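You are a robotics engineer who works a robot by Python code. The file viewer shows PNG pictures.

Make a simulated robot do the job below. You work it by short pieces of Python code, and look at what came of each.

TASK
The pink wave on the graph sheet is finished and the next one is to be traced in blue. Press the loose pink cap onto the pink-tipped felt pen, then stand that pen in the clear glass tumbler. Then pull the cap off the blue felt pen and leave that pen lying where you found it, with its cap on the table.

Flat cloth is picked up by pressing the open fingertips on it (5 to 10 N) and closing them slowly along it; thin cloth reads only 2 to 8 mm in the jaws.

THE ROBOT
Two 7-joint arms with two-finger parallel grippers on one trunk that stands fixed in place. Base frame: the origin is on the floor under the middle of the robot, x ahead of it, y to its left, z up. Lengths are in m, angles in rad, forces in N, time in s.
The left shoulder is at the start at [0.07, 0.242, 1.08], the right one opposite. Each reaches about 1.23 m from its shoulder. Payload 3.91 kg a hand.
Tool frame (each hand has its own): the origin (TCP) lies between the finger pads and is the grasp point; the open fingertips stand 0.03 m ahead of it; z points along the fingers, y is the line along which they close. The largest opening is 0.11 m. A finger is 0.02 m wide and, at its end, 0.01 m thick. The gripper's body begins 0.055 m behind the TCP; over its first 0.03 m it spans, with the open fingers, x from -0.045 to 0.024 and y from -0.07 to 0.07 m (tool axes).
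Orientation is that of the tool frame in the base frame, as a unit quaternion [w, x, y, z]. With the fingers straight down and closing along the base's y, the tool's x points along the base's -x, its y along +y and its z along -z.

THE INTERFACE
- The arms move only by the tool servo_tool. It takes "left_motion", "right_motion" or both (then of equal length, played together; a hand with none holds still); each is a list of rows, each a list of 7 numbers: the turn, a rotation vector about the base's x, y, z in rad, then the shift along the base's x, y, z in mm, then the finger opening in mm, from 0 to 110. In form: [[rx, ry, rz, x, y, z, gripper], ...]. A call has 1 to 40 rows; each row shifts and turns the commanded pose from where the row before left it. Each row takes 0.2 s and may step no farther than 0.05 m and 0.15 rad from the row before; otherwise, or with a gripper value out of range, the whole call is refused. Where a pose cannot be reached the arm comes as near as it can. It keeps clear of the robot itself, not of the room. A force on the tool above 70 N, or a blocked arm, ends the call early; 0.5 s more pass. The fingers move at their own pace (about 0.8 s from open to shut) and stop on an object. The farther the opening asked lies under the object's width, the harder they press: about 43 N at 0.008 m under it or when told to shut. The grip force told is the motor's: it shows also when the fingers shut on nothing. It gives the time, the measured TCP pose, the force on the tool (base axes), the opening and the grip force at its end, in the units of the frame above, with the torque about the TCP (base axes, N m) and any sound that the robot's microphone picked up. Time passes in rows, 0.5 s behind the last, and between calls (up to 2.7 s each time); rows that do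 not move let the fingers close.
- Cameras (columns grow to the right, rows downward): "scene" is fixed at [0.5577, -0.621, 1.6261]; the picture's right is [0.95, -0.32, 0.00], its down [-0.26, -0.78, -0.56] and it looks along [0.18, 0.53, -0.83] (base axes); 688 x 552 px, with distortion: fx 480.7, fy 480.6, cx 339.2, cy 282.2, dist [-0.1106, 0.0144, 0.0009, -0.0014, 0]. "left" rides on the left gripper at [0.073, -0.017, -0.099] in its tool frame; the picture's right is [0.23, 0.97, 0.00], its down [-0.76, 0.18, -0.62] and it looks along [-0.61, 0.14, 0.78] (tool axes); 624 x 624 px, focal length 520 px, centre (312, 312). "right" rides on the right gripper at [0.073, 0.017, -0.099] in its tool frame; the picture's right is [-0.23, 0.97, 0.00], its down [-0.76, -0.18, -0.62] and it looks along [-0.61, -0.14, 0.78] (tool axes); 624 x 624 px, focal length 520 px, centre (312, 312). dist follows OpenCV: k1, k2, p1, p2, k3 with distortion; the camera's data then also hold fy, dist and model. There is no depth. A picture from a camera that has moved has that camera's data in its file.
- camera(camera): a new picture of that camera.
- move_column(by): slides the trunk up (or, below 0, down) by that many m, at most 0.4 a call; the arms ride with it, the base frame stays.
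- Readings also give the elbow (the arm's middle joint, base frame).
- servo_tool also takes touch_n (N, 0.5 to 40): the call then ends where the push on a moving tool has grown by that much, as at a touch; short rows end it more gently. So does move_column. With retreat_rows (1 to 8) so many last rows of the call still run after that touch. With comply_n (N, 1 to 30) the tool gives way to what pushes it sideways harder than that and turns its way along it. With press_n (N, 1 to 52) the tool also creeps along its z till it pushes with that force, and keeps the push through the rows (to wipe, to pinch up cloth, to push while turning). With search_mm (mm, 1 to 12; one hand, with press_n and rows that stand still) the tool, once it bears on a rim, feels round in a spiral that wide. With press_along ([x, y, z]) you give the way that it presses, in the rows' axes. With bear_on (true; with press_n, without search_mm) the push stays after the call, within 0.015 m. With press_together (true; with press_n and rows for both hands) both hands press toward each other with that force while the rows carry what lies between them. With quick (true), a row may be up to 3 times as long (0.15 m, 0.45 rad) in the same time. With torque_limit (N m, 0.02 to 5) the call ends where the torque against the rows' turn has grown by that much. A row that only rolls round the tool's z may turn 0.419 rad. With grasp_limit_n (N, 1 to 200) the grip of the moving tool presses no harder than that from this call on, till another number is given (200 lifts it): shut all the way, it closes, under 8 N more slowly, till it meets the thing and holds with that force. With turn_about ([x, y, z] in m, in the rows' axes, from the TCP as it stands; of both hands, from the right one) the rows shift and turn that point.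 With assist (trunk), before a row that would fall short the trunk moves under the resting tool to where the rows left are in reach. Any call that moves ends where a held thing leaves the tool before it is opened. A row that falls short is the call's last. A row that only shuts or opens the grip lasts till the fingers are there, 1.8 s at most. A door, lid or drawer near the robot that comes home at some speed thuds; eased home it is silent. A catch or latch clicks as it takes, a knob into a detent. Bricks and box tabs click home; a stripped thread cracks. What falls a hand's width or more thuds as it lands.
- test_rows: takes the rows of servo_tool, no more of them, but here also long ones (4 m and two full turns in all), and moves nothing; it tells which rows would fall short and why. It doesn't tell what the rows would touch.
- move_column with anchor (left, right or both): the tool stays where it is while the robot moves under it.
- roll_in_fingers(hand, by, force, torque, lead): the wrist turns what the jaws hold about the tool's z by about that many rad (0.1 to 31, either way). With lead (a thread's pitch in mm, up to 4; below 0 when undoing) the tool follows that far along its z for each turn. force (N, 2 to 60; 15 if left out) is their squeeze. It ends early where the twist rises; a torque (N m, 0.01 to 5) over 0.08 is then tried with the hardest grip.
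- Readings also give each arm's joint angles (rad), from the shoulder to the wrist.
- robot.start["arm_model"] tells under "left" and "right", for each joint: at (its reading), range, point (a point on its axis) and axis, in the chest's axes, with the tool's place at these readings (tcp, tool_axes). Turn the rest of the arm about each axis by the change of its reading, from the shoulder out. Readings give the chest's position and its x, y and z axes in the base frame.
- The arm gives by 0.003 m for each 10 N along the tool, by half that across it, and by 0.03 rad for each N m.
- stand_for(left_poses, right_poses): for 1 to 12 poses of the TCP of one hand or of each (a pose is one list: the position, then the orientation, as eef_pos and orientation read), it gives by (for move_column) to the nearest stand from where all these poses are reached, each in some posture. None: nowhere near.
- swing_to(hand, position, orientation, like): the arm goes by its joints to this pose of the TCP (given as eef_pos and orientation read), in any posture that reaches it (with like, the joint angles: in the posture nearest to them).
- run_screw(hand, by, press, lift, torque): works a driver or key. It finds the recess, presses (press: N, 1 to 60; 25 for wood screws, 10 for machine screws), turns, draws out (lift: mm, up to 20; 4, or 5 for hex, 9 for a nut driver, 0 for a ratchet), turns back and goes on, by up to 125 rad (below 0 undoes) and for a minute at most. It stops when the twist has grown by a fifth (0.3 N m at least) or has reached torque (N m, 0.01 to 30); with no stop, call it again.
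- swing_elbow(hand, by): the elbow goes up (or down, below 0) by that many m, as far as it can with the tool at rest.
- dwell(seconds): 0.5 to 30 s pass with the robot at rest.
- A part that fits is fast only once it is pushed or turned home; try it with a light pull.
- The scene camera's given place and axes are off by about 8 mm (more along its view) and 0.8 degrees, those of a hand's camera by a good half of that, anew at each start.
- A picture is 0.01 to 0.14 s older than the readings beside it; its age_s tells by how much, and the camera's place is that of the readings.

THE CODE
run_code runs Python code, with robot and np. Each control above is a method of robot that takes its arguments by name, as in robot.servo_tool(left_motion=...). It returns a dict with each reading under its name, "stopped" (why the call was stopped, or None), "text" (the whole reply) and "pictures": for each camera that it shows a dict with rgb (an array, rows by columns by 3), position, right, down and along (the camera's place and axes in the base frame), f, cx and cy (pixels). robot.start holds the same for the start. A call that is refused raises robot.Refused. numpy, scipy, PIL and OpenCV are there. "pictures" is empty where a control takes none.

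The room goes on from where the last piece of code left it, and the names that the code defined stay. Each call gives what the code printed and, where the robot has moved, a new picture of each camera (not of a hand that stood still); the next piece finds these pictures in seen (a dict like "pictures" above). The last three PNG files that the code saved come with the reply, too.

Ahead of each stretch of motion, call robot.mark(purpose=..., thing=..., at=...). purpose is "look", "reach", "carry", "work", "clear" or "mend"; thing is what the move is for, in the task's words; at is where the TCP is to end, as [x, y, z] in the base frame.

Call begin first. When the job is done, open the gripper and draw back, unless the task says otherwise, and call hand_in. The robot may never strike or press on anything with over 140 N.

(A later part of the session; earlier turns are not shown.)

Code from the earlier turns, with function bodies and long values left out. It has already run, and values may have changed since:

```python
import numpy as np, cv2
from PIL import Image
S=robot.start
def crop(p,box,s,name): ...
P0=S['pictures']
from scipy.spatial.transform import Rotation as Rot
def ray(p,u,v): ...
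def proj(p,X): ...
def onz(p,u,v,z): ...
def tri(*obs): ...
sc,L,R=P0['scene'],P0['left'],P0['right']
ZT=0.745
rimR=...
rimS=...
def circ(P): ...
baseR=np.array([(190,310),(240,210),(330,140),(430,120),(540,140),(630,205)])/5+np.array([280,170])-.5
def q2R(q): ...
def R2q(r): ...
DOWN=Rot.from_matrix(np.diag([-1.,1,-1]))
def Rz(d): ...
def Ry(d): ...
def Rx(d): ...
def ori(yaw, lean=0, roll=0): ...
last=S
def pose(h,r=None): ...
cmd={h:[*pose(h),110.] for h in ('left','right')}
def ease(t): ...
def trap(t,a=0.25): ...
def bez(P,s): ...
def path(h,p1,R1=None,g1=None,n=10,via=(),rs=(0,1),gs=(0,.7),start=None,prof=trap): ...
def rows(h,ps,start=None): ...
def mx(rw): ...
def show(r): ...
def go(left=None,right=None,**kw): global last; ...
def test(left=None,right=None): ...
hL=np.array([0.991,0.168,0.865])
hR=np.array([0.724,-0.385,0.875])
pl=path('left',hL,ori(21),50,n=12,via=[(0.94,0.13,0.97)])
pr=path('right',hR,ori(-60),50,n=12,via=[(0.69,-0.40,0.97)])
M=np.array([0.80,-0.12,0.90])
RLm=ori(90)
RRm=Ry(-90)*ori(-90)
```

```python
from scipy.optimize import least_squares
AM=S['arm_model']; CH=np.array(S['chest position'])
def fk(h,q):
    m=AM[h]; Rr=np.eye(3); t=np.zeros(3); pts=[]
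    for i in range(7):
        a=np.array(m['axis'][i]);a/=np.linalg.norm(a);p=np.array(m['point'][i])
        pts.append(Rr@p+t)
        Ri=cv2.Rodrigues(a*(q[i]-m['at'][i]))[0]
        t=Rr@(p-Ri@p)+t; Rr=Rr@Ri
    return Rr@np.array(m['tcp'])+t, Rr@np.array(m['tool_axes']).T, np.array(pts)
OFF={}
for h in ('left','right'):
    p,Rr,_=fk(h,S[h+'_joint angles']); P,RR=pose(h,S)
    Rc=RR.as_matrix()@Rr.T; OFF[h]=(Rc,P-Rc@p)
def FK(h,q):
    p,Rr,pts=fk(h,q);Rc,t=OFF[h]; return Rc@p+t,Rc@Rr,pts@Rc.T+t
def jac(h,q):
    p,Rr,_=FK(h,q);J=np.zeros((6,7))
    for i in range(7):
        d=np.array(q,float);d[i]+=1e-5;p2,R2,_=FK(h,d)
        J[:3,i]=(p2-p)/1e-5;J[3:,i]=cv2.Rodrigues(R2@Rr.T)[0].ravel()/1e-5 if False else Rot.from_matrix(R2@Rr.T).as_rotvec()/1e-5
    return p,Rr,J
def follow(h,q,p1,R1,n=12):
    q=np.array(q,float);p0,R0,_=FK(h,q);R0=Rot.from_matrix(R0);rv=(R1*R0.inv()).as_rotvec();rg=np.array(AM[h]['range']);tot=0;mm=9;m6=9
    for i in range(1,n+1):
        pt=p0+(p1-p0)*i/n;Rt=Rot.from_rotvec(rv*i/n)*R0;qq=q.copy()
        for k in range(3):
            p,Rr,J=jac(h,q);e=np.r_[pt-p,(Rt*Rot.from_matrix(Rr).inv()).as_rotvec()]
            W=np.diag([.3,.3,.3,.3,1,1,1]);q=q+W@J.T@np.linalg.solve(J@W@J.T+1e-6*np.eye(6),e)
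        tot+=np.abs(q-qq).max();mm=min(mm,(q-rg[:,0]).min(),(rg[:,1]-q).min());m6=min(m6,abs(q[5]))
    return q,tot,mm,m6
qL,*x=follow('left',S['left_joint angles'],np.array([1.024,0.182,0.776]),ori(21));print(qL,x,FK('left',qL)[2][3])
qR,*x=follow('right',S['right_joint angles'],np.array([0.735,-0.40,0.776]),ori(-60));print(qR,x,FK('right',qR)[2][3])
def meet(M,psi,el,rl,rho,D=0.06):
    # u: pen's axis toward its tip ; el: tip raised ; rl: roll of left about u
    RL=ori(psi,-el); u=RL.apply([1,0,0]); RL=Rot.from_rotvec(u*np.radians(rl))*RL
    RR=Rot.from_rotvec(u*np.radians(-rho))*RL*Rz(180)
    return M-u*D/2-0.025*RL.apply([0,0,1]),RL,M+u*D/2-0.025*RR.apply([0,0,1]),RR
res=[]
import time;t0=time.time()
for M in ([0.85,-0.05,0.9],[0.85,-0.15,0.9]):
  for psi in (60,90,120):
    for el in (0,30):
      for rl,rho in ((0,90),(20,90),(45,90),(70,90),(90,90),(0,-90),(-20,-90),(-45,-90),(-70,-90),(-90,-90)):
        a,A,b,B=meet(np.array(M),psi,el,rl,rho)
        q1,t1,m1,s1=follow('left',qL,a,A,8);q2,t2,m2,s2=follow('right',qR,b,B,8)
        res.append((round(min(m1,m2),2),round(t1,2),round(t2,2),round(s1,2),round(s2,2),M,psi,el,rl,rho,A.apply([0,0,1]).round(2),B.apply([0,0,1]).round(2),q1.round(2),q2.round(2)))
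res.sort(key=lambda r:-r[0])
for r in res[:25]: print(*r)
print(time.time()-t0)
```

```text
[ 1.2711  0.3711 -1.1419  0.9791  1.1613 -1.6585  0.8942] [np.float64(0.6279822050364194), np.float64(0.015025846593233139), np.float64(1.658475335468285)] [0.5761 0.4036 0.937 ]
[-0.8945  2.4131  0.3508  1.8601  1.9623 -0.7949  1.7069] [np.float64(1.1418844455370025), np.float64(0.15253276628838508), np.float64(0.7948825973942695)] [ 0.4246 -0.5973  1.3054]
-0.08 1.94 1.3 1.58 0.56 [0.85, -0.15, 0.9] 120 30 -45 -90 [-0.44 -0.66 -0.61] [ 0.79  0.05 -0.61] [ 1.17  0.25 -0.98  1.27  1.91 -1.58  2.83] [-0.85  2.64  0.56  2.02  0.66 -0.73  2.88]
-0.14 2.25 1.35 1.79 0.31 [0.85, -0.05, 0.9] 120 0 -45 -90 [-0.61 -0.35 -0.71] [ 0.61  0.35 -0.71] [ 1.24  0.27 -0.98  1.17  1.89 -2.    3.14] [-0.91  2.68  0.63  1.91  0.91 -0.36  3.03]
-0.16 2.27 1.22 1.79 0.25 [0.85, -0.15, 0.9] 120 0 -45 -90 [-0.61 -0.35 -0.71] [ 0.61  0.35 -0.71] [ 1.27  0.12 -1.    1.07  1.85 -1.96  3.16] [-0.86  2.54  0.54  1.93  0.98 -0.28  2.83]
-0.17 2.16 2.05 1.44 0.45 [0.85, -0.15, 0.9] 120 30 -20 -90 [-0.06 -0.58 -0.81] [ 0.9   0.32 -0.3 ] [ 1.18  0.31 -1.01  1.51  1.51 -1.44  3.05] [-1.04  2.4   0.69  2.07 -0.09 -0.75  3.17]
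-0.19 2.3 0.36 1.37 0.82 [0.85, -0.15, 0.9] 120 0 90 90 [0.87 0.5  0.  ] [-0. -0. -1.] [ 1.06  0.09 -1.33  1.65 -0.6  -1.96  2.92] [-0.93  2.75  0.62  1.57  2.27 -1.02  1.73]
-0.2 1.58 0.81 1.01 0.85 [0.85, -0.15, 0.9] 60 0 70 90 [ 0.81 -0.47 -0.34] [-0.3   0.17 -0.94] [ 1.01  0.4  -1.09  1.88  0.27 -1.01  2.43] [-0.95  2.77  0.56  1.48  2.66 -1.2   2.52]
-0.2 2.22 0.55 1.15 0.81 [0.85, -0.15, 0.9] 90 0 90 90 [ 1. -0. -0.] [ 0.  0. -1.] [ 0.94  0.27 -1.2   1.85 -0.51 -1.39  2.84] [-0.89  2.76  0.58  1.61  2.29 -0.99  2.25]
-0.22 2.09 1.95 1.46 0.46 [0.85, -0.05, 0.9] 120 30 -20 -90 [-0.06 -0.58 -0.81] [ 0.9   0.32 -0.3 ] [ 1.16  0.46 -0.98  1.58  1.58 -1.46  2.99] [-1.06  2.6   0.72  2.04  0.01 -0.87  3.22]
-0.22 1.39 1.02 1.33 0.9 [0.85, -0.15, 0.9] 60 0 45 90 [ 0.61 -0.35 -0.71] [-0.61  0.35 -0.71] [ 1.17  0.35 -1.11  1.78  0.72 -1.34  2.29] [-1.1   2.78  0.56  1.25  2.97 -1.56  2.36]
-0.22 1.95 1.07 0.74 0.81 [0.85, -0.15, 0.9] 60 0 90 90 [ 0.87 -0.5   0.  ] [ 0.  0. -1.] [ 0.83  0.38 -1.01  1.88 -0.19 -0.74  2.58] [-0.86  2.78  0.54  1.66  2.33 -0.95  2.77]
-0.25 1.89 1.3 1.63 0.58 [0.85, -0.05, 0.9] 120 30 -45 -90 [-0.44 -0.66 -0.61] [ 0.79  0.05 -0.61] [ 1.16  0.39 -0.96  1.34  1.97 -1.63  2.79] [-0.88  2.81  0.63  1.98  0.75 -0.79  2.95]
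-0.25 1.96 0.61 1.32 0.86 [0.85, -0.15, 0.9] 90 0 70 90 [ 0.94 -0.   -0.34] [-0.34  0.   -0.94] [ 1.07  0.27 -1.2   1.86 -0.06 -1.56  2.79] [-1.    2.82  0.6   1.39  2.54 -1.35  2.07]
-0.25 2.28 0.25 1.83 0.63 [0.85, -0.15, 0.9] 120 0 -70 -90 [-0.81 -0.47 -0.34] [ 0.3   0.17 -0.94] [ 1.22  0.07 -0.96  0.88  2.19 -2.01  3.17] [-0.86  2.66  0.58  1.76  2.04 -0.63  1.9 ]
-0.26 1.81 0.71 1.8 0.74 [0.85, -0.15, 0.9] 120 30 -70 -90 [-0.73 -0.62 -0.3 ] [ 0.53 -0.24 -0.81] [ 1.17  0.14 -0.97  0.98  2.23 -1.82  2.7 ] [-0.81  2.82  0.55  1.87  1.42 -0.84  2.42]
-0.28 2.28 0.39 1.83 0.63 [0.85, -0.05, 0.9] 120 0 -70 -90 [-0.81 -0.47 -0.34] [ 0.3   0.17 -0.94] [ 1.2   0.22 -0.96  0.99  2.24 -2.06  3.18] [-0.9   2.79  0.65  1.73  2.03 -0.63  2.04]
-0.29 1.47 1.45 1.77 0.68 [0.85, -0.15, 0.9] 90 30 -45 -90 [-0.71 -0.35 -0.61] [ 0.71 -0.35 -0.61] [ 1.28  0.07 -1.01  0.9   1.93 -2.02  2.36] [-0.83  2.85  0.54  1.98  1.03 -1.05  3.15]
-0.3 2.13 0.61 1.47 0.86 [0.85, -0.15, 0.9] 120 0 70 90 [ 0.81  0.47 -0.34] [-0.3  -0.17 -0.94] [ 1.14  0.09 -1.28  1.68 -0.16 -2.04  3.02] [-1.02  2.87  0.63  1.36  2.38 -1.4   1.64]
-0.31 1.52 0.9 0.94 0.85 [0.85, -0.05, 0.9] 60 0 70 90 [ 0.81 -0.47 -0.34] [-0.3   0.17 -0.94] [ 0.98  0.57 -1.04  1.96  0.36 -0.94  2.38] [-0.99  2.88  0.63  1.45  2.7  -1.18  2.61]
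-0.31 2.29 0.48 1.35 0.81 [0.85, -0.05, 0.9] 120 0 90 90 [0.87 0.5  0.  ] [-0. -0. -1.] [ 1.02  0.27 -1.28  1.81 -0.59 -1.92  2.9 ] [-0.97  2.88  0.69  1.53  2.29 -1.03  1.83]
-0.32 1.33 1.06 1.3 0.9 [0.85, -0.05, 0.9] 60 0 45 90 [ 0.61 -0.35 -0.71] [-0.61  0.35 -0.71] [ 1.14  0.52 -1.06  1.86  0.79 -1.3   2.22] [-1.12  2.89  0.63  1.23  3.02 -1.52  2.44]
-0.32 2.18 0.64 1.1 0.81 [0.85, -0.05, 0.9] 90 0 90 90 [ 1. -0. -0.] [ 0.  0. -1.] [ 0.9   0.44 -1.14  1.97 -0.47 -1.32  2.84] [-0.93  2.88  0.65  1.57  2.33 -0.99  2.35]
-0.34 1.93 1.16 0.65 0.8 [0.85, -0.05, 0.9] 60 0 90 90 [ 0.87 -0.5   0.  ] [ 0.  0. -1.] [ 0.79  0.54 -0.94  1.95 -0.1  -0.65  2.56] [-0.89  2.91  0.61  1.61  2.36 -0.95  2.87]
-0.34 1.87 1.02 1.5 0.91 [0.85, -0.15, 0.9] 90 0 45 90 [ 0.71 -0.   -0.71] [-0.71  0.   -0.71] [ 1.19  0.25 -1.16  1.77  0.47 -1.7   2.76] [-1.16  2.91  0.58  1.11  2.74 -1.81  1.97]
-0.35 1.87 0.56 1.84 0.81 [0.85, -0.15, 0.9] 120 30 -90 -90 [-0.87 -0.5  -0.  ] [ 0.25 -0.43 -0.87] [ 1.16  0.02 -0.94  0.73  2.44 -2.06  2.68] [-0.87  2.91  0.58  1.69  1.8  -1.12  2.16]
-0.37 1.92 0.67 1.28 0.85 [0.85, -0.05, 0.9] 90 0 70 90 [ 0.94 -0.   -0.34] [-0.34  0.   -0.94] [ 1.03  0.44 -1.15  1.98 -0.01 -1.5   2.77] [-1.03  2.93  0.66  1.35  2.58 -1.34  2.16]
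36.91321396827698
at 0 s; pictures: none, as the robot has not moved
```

```python
gL=[np.array([1.024,0.182,0.776]),ori(21),12]; gR=[np.array([0.735,-0.40,0.776]),ori(-60),12]
upL=[gL[0]+[0,0,.08],gL[1],12]; upR=[gR[0]+[0,0,.1],gR[1],12]
t0=time.time()
for M in ([0.82,-0.10,0.9],):
  for psi in (60,90,120):
    for el in (0,35):
      for rl,rho in ((45,90),(70,90),(90,90),(0,-90),(-20,-90),(-45,-90),(-70,-90)):
        a,A,b,B=meet(np.array(M),psi,el,rl,rho)
        u=(b-a+0.025*B.apply([0,0,1])-0.025*A.apply([0,0,1]))/0.06
        r=robot.test_rows(left_motion=rows('left',[gL,upL,[a-u*.05,A,12],[a,A,12]]),right_motion=rows('right',[gR,upR,[b+u*.05,B,12],[b,B,12]]))
        print(psi,el,rl,rho,A.apply([0,0,1]).round(2),B.apply([0,0,1]).round(2),r['text'].replace('\n',' | ').replace('; with assist the robot looks for a place from which the rows are in reach','').replace('(1 is at the shoulder)','')[:330])
print(time.time()-t0, r.keys())
```

```text
[-0.61  0.35 -0.71] [ 0.61 -0.35 -0.71] right hand would fall short: row 3, 4 (row 3: joint 1, 7 at its end ; short by 0.085 m and 0.454 rad; another posture of the arm reaches the last pose)
60 0 -70 -90 [-0.81  0.47 -0.34] [ 0.3  -0.17 -0.94] left hand would fall short: row 3, 4 (row 3: joint 3, 6 at its end ; short by 0.096 m and 0.489 rad; no clear posture reaches the last pose from here) | right hand would fall short: row 3, 4 (row 3: joint 2, 7 at its end ; short by 0.05 m and 0.227 rad; another posture of the arm reaches the last pose)
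60 35 45 90 [ 0.41 -0.7  -0.58] [-0.82  0.   -0.58] right hand would fall short: row 3, 4 (row 3: joint 1, 2 at its end ; short by 0.105 m and 0.611 rad; another posture of the arm reaches the last pose)
60 35 70 90 [ 0.72 -0.64 -0.28] [-0.57 -0.3  -0.77] right hand would fall short: row 3, 4 (row 3: joint 1, 2 at its end ; short by 0.088 m and 0.436 rad; another posture of the arm reaches the last pose)
60 35 90 90 [ 0.87 -0.5  -0.  ] [-0.29 -0.5  -0.82] right hand would fall short: row 3, 4 (row 3: joint 1, 2 at its end ; short by 0.075 m and 0.332 rad; the last pose is in reach with the trunk moved by 0.2 m)
60 35 0 -90 [-0.29 -0.5  -0.82] [ 0.87 -0.5  -0.  ] right hand would fall short: row 3, 4 (row 3: joint 1, 7 at its end ; short by 0.065 m and 0.401 rad; another posture of the arm reaches the last pose)
60 35 -20 -90 [-0.57 -0.3  -0.77] [ 0.72 -0.64 -0.28] right hand would fall short: row 3, 4 (row 3: joint 1, 7 at its end ; short by 0.058 m and 0.297 rad; another posture of the arm reaches the last pose)
60 35 -45 -90 [-0.82  0.   -0.58] [ 0.41 -0.7  -0.58] right hand would fall short: row 3, 4 (row 3: joint 1, 2, 7 at its end ; short by 0.053 m and 0.227 rad; another posture of the arm reaches the last pose)
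60 35 -70 -90 [-0.91  0.3  -0.28] [ 0.03 -0.64 -0.77] left hand would fall short: row 3, 4 (row 3: joint 3, 6 at its end ; short by 0.109 m and 0.524 rad; no clear posture reaches the last pose from here) | right hand would fall short: row 3, 4 (row 3: joint 1, 2 at its end ; short by 0.064 m and 0.244 rad; the last pose is in reach with the trunk moved by 0.15 m)
90 0 45 90 [ 0.71 -0.   -0.71] [-0.71  0.   -0.71] right hand would fall short: row 3, 4 (row 3: joint 1, 2 at its end ; short by 0.086 m and 0.332 rad; another posture of the arm reaches the last pose)
90 0 70 90 [ 0.94 -0.   -0.34] [-0.34  0.   -0.94] right hand would fall short: row 3, 4 (row 3: joint 1, 2 at its end ; short by 0.03 m and 0.07 rad; another posture of the arm reaches the last pose)
90 0 90 90 [ 1. -0. -0.] [ 0.  0. -1.] right hand would fall short: row 4 (row 4: joint 1, 2 at its end ; short by 0.015 m and 0.0 rad; another posture of the arm reaches the last pose)
90 0 0 -90 [ 0.  0. -1.] [ 1. -0. -0.] right hand would fall short: row 3, 4 (row 3: joint 1, 7 at its end ; short by 0.09 m and 0.646 rad; another posture of the arm reaches the last pose)
90 0 -20 -90 [-0.34  0.   -0.94] [ 0.94 -0.   -0.34] right hand would fall short: row 3, 4 (row 3: joint 1, 7 at its end ; short by 0.065 m and 0.384 rad; another posture of the arm reaches the last pose)
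90 0 -45 -90 [-0.71  0.   -0.71] [ 0.71 -0.   -0.71] right hand would fall short: row 3, 4 (row 3: joint 1, 7 at its end ; short by 0.018 m and 0.07 rad; another posture of the arm reaches the last pose)
90 0 -70 -90 [-0.94  0.   -0.34] [ 0.34 -0.   -0.94] left hand would fall short: row 3, 4 (row 3: joint 3, 6 at its end ; short by 0.09 m and 0.559 rad; no clear posture reaches the last pose from here; it does with the tool turned by [0.0, -0.524, 0.0] rad about the base axes)
90 35 45 90 [ 0.71 -0.41 -0.58] [-0.71 -0.41 -0.58] right hand would fall short: row 3, 4 (row 3: joint 1, 2 at its end ; short by 0.124 m and 0.541 rad; another posture of the arm reaches the last pose)
90 35 70 90 [ 0.94 -0.2  -0.28] [-0.34 -0.54 -0.77] right hand would fall short: row 3, 4 (row 3: joint 1, 2 at its end ; short by 0.095 m and 0.314 rad; the last pose is in reach with the trunk moved by 0.15 m)
90 35 90 90 [ 1. -0. -0.] [-0.   -0.57 -0.82] right hand would fall short: row 3, 4 (row 3: joint 1, 2 at its end ; short by 0.066 m and 0.192 rad; the last pose is in reach with the trunk moved by 0.2 m)
90 35 0 -90 [-0.   -0.57 -0.82] [ 1. -0. -0.] right hand would fall short: row 3, 4 (row 3: joint 1, 7 at its end ; short by 0.03 m and 0.192 rad; another posture of the arm reaches the last pose)
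90 35 -20 -90 [-0.34 -0.54 -0.77] [ 0.94 -0.2  -0.28] right hand would fall short: row 4 (row 4: joint 1, 2, 7 at its end ; short by 0.028 m and 0.0 rad; another posture of the arm reaches the last pose)
90 35 -45 -90 [-0.71 -0.41 -0.58] [ 0.71 -0.41 -0.58] right hand would fall short: row 4 (row 4: joint 1, 2 at its end ; short by 0.046 m and 0.0 rad; another posture of the arm reaches the last pose)
90 35 -70 -90 [-0.94 -0.2  -0.28] [ 0.34 -0.54 -0.77] left hand would fall short: row 3, 4 (row 3: joint 5, 6 at its end ; short by 0.072 m and 0.384 rad; no clear posture reaches the last pose from here; it does with the tool turned by [0.0, -0.209, 0.157] rad about the base axes) | right hand would fall short: row 3, 4 (row 3: joint 1, 2 at its end ; short by 0.034 m and 0.105 ra
120 0 45 90 [ 0.61  0.35 -0.71] [-0.61 -0.35 -0.71] left hand would fall short: row 3, 4 (row 3: joint 6, 7 at its end ; short by 0.031 m and 0.157 rad; the last pose is in reach with the trunk moved by 0.05 m) | right hand would fall short: row 3, 4 (row 3: joint 1, 2 at its end ; short by 0.127 m and 0.349 rad; another posture of the arm reaches the last pose)
120 0 70 90 [ 0.81  0.47 -0.34] [-0.3  -0.17 -0.94] right hand would fall short: row 3, 4 (row 3: joint 1, 2 at its end ; short by 0.074 m and 0.087 rad; another posture of the arm reaches the last pose)
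120 0 90 90 [0.87 0.5  0.  ] [-0. -0. -1.] right hand would fall short: row 3, 4 (row 3: joint 1, 2 at its end ; short by 0.01 m and 0.0 rad; another posture of the arm reaches the last pose)
120 0 0 -90 [ 0.  0. -1.] [0.87 0.5  0.  ] right hand would fall short: row 3, 4 (row 3: joint 1, 7 at its end ; short by 0.076 m and 0.489 rad; another posture of the arm reaches the last pose)
120 0 -20 -90 [-0.3  -0.17 -0.94] [ 0.81  0.47 -0.34] right hand would fall short: row 3, 4 (row 3: joint 1, 7 at its end ; short by 0.031 m and 0.175 rad; another posture of the arm reaches the last pose)
120 0 -45 -90 [-0.61 -0.35 -0.71] [ 0.61  0.35 -0.71] every row is in reach
120 0 -70 -90 [-0.81 -0.47 -0.34] [ 0.3   0.17 -0.94] every row is in reach
120 35 45 90 [ 0.82  0.   -0.58] [-0.41 -0.7  -0.58] right hand would fall short: row 3, 4 (row 3: joint 1, 2 at its end ; short by 0.142 m and 0.471 rad; the last pose is in reach with the trunk moved by 0.2 m)
120 35 70 90 [ 0.91  0.3  -0.28] [-0.03 -0.64 -0.77] right hand would fall short: row 3, 4 (row 3: joint 1, 2 at its end ; short by 0.101 m and 0.244 rad; the last pose is in reach with the trunk moved by 0.2 m)
120 35 90 90 [ 0.87  0.5  -0.  ] [ 0.29 -0.5  -0.82] left hand would fall short: row 3, 4 (row 3: the arm would meet the robot's body; short by 0.012 m and 0.087 rad; another posture of the arm reaches the last pose) | right hand would fall short: row 3, 4 (row 3: joint 1, 2 at its end ; short by 0.055 m and 0.122 rad; the last pose is in reach with the trunk moved by 0.15 m)
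120 35 0 -90 [ 0.29 -0.5  -0.82] [ 0.87  0.5  -0.  ] right hand would fall short: row 3, 4 (row 3: joint 1, 7 at its end ; short by 0.04 m and 0.262 rad; another posture of the arm reaches the last pose)
120 35 -20 -90 [-0.03 -0.64 -0.77] [ 0.91  0.3  -0.28] every row is in reach
120 35 -45 -90 [-0.41 -0.7  -0.58] [ 0.82  0.   -0.58] every row is in reach
120 35 -70 -90 [-0.72 -0.64 -0.28] [ 0.57 -0.3  -0.77] right hand would fall short: row 4 (row 4: joint 1, 2 at its end ; short by 0.039 m and 0.0 rad; another posture of the arm reaches the last pose)
85.45398330688477 dict_keys(['stopped', 'text', 'right hand would fall short', 'pictures'])
at 0 s; pictures: scene
```

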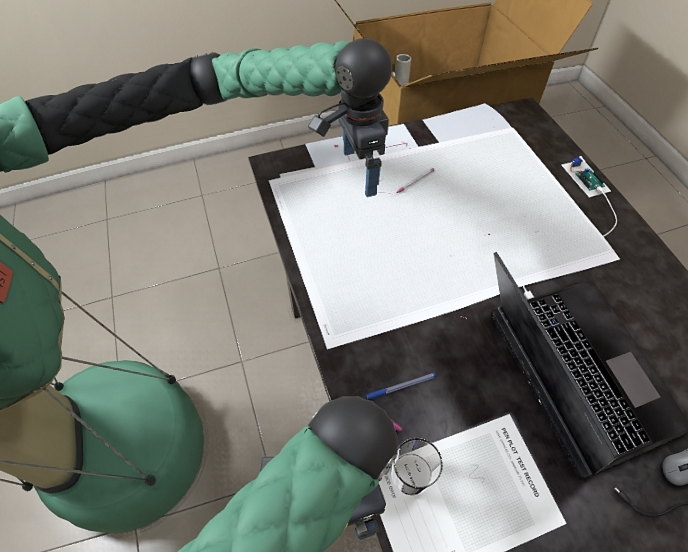

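```python
def rod(a,t):
    K=np.array([[0,-a[2],a[1]],[a[2],0,-a[0]],[-a[1],a[0],0]]);return np.eye(3)+np.sin(t)*K+(1-np.cos(t))*K@K
MD={h:dict(ax=[np.array(a)/np.linalg.norm(a) for a in AM[h]['axis']],pt=np.array(AM[h]['point']),at=np.array(AM[h]['at']),tcp=np.array(AM[h]['tcp']),T=np.array(AM[h]['tool_axes']).T,rg=np.array(AM[h]['range'])) for h in AM}
def fkj(h,q):
    m=MD[h];Rr,t=OFF[h][0].copy(),OFF[h][1].copy();P=[];A=[]
    for i in range(7):
        p=m['pt'][i];P.append(Rr@p+t);A.append(Rr@m['ax'][i]);Ri=rod(m['ax'][i],q[i]-m['at'][i]);t=Rr@(p-Ri@p)+t;Rr=Rr@Ri
    x=Rr@m['tcp']+t;P=np.array(P);A=np.array(A)
    return x,Rr@m['T'],np.r_[np.cross(A,x-P).T,A.T],P
def fol(h,q,p1,R1,n=10):
    q=np.array(q,float);p0,R0,_,_=fkj(h,q);R0=Rot.from_matrix(R0);rv=(R1*R0.inv()).as_rotvec();rg=MD[h]['rg'];tot=0;mm=9;m6=9
    for i in range(1,n+1):
        pt=p0+(p1-p0)*i/n;Rt=(Rot.from_rotvec(rv*i/n)*R0).as_matrix();qq=q.copy()
        for k in range(4):
            p,Rr,J,_=fkj(h,q);E=Rt@Rr.T;e=np.r_[pt-p,.5*np.array([E[2,1]-E[1,2],E[0,2]-E[2,0],E[1,0]-E[0,1]])]
            Ji=J.T@np.linalg.inv(J@J.T+1e-6*np.eye(6));g=np.exp(-(q-rg[:,0])/.2)-np.exp(-(rg[:,1]-q)/.2)
            nv=(np.eye(7)-Ji@J)@g*.1;nv*=min(1,.04/(np.linalg.norm(nv)+1e-9))
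            q=q+Ji@e+(nv if k<3 else 0)
        tot+=np.abs(q-qq).max();m6=min(m6,abs(q[5]))
    mm=min((q-rg[:,0]).min(),(rg[:,1]-q).min())
    return q,tot,mm,m6
qL,*x=fol('left',S['left_joint angles'],gL[0],gL[1]);print(qL,x,fkj('left',qL)[3][3])
qR,*x=fol('right',S['right_joint angles'],gR[0],gR[1]);print(qR,x,fkj('right',qR)[3][3])
res=[];t0=time.time()
for M in ([0.8,-0.2,0.9],[0.76,-0.3,0.92]):
  for psi in (80,100,120,135):
    for el in (0,25,45):
      for rl,rho in ((90,90),(70,90),(-10,-90),(-30,-90),(-50,-90)):
        a,A,b,B=meet(np.array(M),psi,el,rl,rho)
        q1,t1,m1,s1=fol('left',qL,a,A,8);q2,t2,m2,s2=fol('right',qR,b,B,8)
        res.append((round(min(m1,m2),2),round(t1,2),round(t2,2),round(s1,2),round(s2,2),M,psi,el,rl,rho,A.apply([0,0,1]).round(2),B.apply([0,0,1]).round(2),q1.round(2),q2.round(2)))
res.sort(key=lambda r:-r[0])
for r in res[:16]: print(*r)
print(time.time()-t0)
for hd in (0,20,40,60,80):
    B=ori(hd,62);q,*x=fol('right',qR,np.array([.735,-.495,.89])+Rz(hd).apply([.01,0,0]),B);print(hd,q.round(2),np.round(x,2),fkj('right',q)[3][3])
```

```text
[ 1.3892  0.4042 -1.4129  0.9791  1.3837 -1.5405  0.9305] [np.float64(0.7095304970746966), np.float64(0.46667027107255943), np.float64(1.5404597289274407)] [0.5829 0.4178 0.988 ]
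[-0.9307  2.3495  0.4325  1.8601  1.889  -0.8642  1.7417] [np.float64(1.1766954252429964), np.float64(0.2160861448846929), np.float64(0.8642409847289377)] [ 0.4149 -0.6207  1.2812]
0.26 1.79 1.31 1.19 0.76 [0.76, -0.3, 0.92] 120 45 -50 -90 [-0.44 -0.78 -0.45] [ 0.83 -0.15 -0.54] [ 1.21  0.18 -1.17  1.39  2.08 -1.19  2.72] [-0.77  2.28  0.55  2.25  0.57 -1.04  2.5 ]
0.23 1.72 1.07 1.66 0.76 [0.76, -0.3, 0.92] 100 25 -50 -90 [-0.71 -0.4  -0.58] [ 0.69 -0.21 -0.69] [ 1.4   0.03 -1.35  1.07  2.27 -1.66  2.65] [-0.75  2.3   0.58  2.2   0.89 -1.04  2.77]
0.21 1.69 1.6 1.27 0.73 [0.76, -0.3, 0.92] 100 45 -30 -90 [-0.39 -0.69 -0.61] [ 0.91 -0.2  -0.35] [ 1.26  0.17 -1.2   1.39  1.94 -1.27  2.62] [-0.87  2.24  0.6   2.3   0.29 -1.24  2.77]
0.17 2.41 0.71 1.09 0.89 [0.76, -0.3, 0.92] 80 0 90 90 [ 0.98 -0.17  0.  ] [-0. -0. -1.] [ 0.98  0.08 -1.31  1.85 -0.5  -1.43  2.82] [-0.77  2.4   0.58  1.86  2.05 -1.1   2.46]
0.15 1.49 1.17 1.53 0.8 [0.76, -0.3, 0.92] 100 45 -50 -90 [-0.68 -0.58 -0.45] [ 0.73 -0.42 -0.54] [ 1.29  0.07 -1.23  1.14  2.26 -1.53  2.42] [-0.81  2.41  0.6   2.23  0.77 -1.32  2.73]
0.13 1.94 1.05 1.43 0.7 [0.8, -0.2, 0.9] 120 25 -50 -90 [-0.53 -0.62 -0.58] [ 0.72  0.04 -0.69] [ 1.32  0.27 -1.27  1.31  2.18 -1.43  2.87] [-0.9   2.39  0.7   2.11  0.84 -0.83  2.59]
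0.13 1.94 1.38 1.03 0.71 [0.8, -0.2, 0.9] 135 45 -50 -90 [-0.22 -0.86 -0.45] [ 0.84  0.07 -0.54] [ 1.15  0.38 -1.15  1.55  1.98 -1.03  2.87] [-0.93  2.38  0.7   2.16  0.51 -0.88  2.43]
0.13 1.94 1.02 1.67 0.63 [0.76, -0.3, 0.92] 100 0 -50 -90 [-0.75 -0.13 -0.64] [ 0.63  0.11 -0.77] [ 1.55 -0.08 -1.55  0.91  2.36 -1.87  2.87] [-0.71  2.17  0.54  2.15  1.08 -0.68  2.76]
0.12 1.58 1.52 1.34 0.72 [0.8, -0.2, 0.9] 100 45 -30 -90 [-0.39 -0.69 -0.61] [ 0.91 -0.2  -0.35] [ 1.25  0.29 -1.18  1.39  2.   -1.34  2.51] [-1.03  2.45  0.75  2.2   0.37 -1.34  2.84]
0.12 2.12 0.56 1.21 0.93 [0.76, -0.3, 0.92] 80 0 70 90 [ 0.93 -0.16 -0.34] [-0.34  0.06 -0.94] [ 1.18  0.09 -1.35  1.85  0.01 -1.6   2.87] [-0.89  2.44  0.63  1.67  2.33 -1.38  2.28]
0.12 1.88 1.52 1.49 0.67 [0.76, -0.3, 0.92] 100 25 -30 -90 [-0.43 -0.45 -0.78] [ 0.89 -0.06 -0.45] [ 1.4   0.1  -1.3   1.3   1.94 -1.49  2.81] [-0.9   2.1   0.68  2.29  0.37 -1.03  2.89]
0.11 1.97 1.74 1.08 0.66 [0.8, -0.2, 0.9] 120 45 -30 -90 [-0.13 -0.78 -0.61] [ 0.93  0.13 -0.35] [ 1.21  0.38 -1.18  1.59  1.78 -1.08  2.9 ] [-1.02  2.3   0.73  2.2   0.15 -0.96  2.69]
0.09 1.63 1.15 1.66 0.76 [0.8, -0.2, 0.9] 100 25 -50 -90 [-0.71 -0.4  -0.58] [ 0.69 -0.21 -0.69] [ 1.4   0.15 -1.37  1.08  2.29 -1.73  2.56] [-0.93  2.47  0.76  2.11  0.92 -1.12  2.86]
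0.09 1.69 1.26 1.28 0.76 [0.8, -0.2, 0.9] 120 45 -50 -90 [-0.44 -0.78 -0.45] [ 0.83 -0.15 -0.54] [ 1.19  0.3  -1.16  1.38  2.14 -1.28  2.62] [-0.94  2.47  0.71  2.16  0.62 -1.12  2.59]
0.09 1.54 1.84 1.27 0.71 [0.76, -0.3, 0.92] 80 45 -10 -90 [-0.29 -0.66 -0.7 ] [ 0.95 -0.29 -0.12] [ 1.28  0.16 -1.2   1.42  1.82 -1.27  2.47] [-1.02  2.25  0.66  2.32  0.05 -1.52  2.91]
0.09 1.98 2.1 1.1 0.66 [0.76, -0.3, 0.92] 100 45 -10 -90 [-0.05 -0.72 -0.7 ] [ 0.99  0.05 -0.12] [ 1.26  0.23 -1.21  1.6   1.55 -1.1   2.91] [-1.    2.05  0.65  2.31 -0.21 -1.07  2.82]
4.20428204536438
0 [-0.61  1.89  0.25  2.14  0.22 -0.62  1.7 ] [1.67 0.37 0.62] [ 0.2133 -0.7563  1.2022]
20 [-0.54  1.82  0.2   2.06  0.43 -0.22  1.27] [1.49 0.45 0.22] [ 0.1833 -0.7684  1.1779]
40 [-0.5   2.11 -0.05  1.95  0.94  0.33  0.75] [1.63 0.46 0.08] [ 0.2464 -0.7124  1.2982]
60 [-1.06  1.74  0.81  1.81  2.7  -0.66 -1.37] [3.18 0.1  0.36] [ 0.195  -0.7744  1.1115]
80 [-1.11  1.84  0.83  1.67  2.84 -1.01 -1.64] [3.38 0.02 0.5 ] [ 0.2426 -0.7604  1.1283]
at 0 s; pictures: none, as the robot has not moved
```

```python
robot.mark(purpose='reach',thing='pink felt pen (left hand) and loose pink cap (right hand)',at=[float(v) for v in hL])
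r=go(pl,pr)
```

```text
t 3.6 stopped None
left [0.9897 0.1683 0.8675] dpos mm [-1.3  0.3  2.5] drot deg [-0.04  0.23 -0.27] F [0.0, -0.1, -1.3] T [-0.02, 0.0, 0.01] w 0.0501 gf 0.2 q [1.452, 0.464, -1.368, 1.155, 1.408, -1.658, 1.037] elb [0.5659, 0.4564, 1.0243]
right [ 0.7234 -0.3838  0.876 ] dpos mm [-0.6  1.2  1. ] drot deg [0.11 0.2  0.16] F [-0.2, -0.5, -0.2] T [-0.03, 0.02, -0.01] w 0.05 gf 0.1 q [-0.738, 2.363, 0.398, 1.925, 2.005, -0.951, 1.709] elb [0.3601, -0.6118, 1.3487]
  | left joints allow a turn about the tool's z of: [4.014, -1.92]
  | right joints allow a turn about the tool's z of: [1.396, -4.712]
at 4 s; pictures: scene, right, left
```

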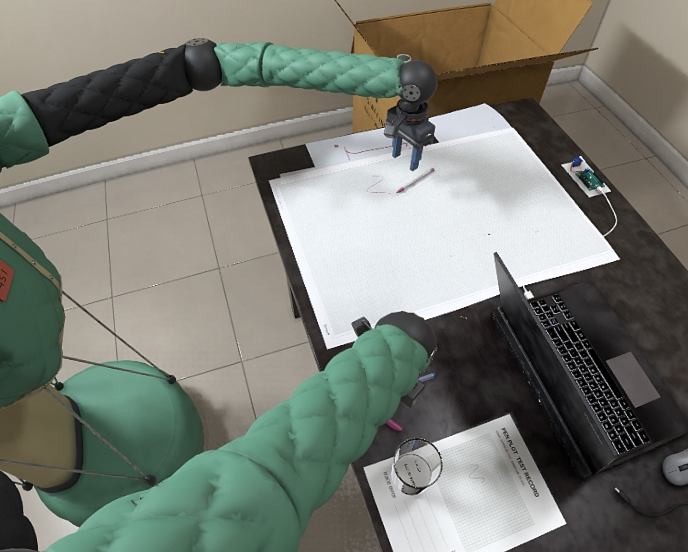

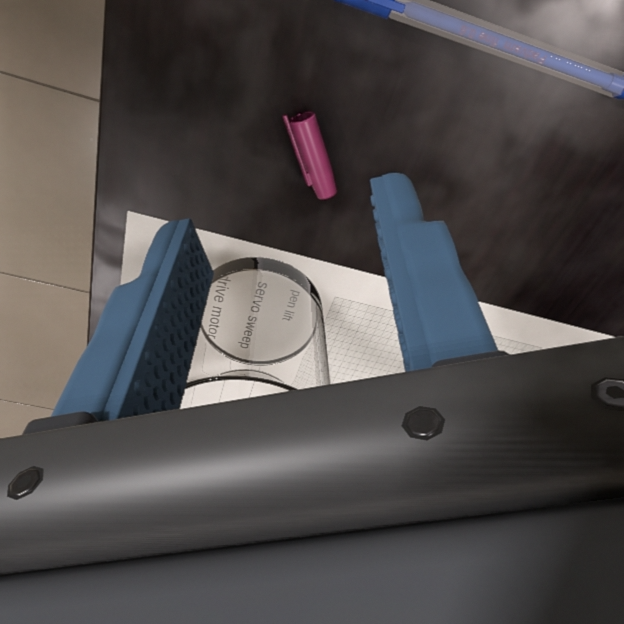

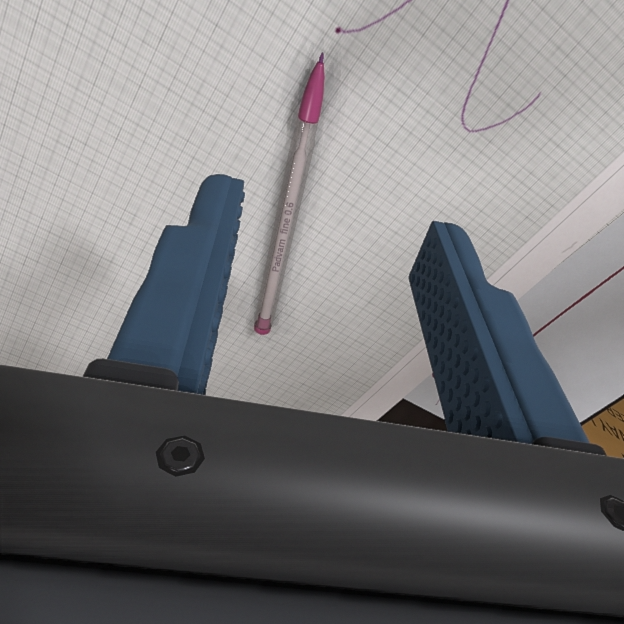

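```python
P1=dict(seen); r1=dict(last)
L1,R1_,sc1=P1['left'],P1['right'],P1['scene']
print({k:v for k,v in L1.items() if k!='rgb'})
print({k:v for k,v in R1_.items() if k!='rgb'})
def crop(p,box,s,name,marks=(),gamma=1):
    a=p['rgb'].astype(np.uint8)
    if gamma!=1: a=(255*(a/255.)**gamma).astype(np.uint8)
    im=Image.fromarray(a).crop(box); im=np.array(im.resize((int(im.width*s),int(im.height*s)),Image.BICUBIC))
    for m in marks:
        cv2.drawMarker(im,(int(round((m[0]+.5-box[0])*s)),int(round((m[1]+.5-box[1])*s))),(0,255,0),cv2.MARKER_CROSS,10,1)
    Image.fromarray(im).save(name)
crop(R1_,(260,95,370,215),9,'a.png',gamma=.7)
crop(L1,(220,20,380,340),4,'b.png')
crop(R1_,(110,160,460,410),4,'c.png',gamma=.8)
```

```text
{'position': array([0.9265, 0.1278, 0.9666]), 'right': array([-0.5579,  0.8299,  0.0027]), 'down': array([0.6516, 0.436 , 0.6207]), 'along': array([ 0.514 ,  0.3481, -0.784 ]), 'f': 520.5, 'cx': 312.0, 'cy': 312.0, 'age_s': 0.04}
{'position': array([ 0.7004, -0.313 ,  0.9746]), 'right': array([ 0.9558,  0.294 , -0.0021]), 'down': array([ 0.2312, -0.7473,  0.623 ]), 'along': array([ 0.1817, -0.5959, -0.7822]), 'f': 520.5, 'cx': 312.0, 'cy': 312.0, 'age_s': 0.034}
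at 4 s; pictures: a.png, b.png, c.png
```

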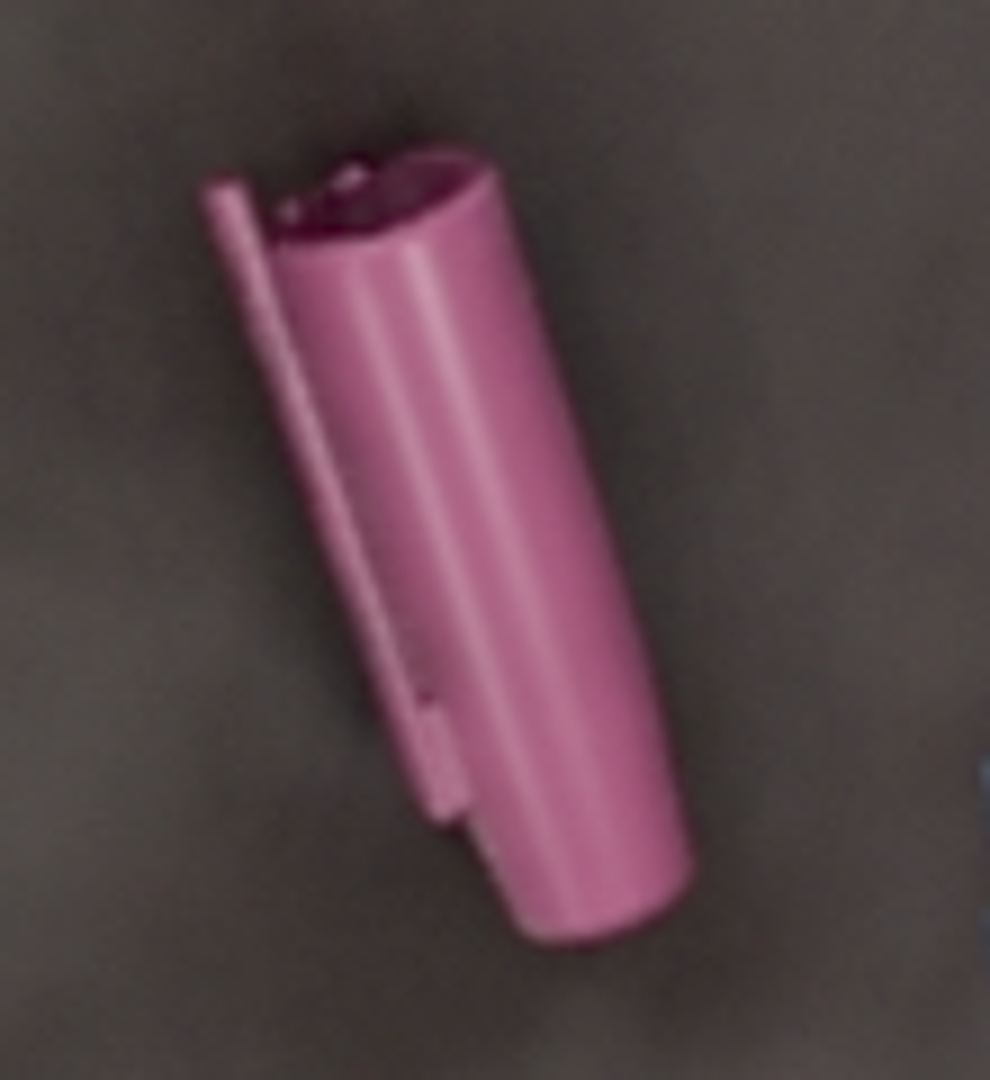

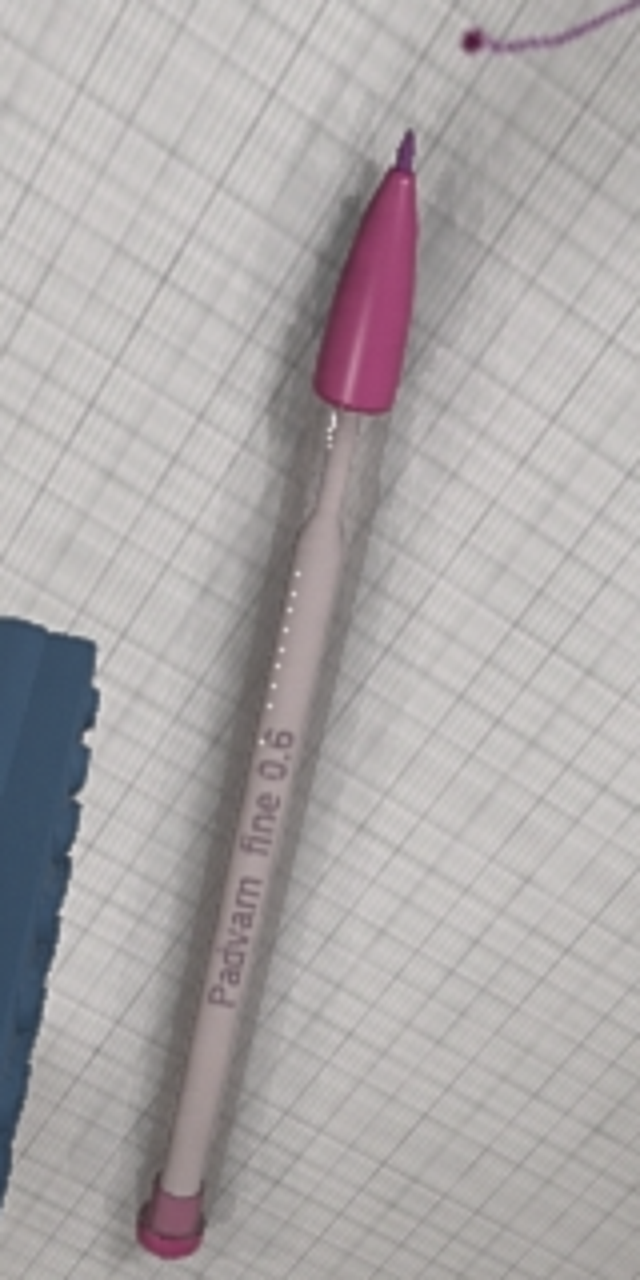

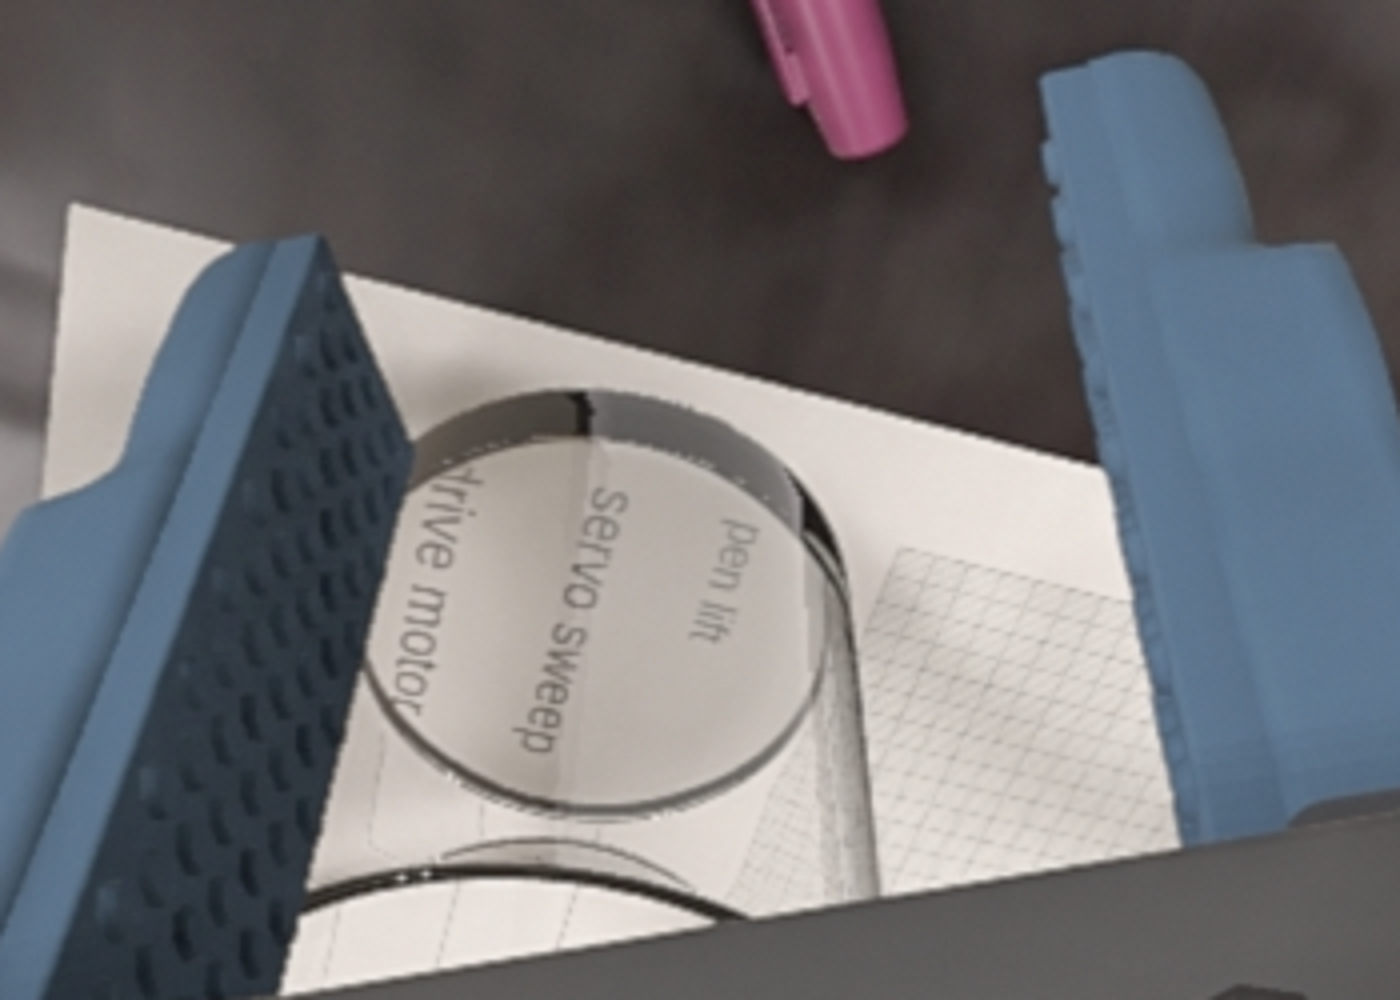

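```python
def tiles(items,name,half=14,s=11,cols=4,gamma=.7):
    ims=[]
    for p,u,v in items:
        u=int(round(u));v=int(round(v))
        a=np.pad(p['rgb'].astype(np.uint8),((half,half+1),(half,half+1),(0,0)))[v:v+2*half+1,u:u+2*half+1]
        a=(255*(a/255.)**gamma).astype(np.uint8)
        im=cv2.resize(a,None,fx=s,fy=s,interpolation=cv2.INTER_CUBIC)
        c=int((half+.5)*s)
        for k in range(-10,11,5):
            for j in range(-10,11,5):
                cv2.circle(im,(c+k*s,c+j*s),2 if (k,j)!=(0,0) else 3,(255,255,0) if (k,j)!=(0,0) else (255,0,0),-1)
        cv2.putText(im,f'{u},{v}',(3,14),0,.5,(0,255,0),1); im[-1]=0; im[:,-1]=0
        ims.append(im)
    while len(ims)%cols: ims.append(np.zeros_like(ims[0]))
    Image.fromarray(np.vstack([np.hstack(ims[i:i+cols]) for i in range(0,len(ims),cols)])).save(name)
tiles([(R,94,240),(R,123,290),(R,484,156),(R,485,215),(R1_,190,218),(R1_,213,271),(R1_,370,179),(R1_,128,211),(R,408,123),(R1_,336,297),(R,399,272),(R,478,233)],'a.png')
tiles([(L,125,155),(L,125,220),(L,533,243),(L,503,295),(L1,243,180),(L1,433,222),(L1,409,276),(L1,338,30),(L,440,270),(L1,322,52),(L,436,281),(L1,403,399)],'b.png')
```

```text
at 4 s; pictures: a.png, b.png
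```

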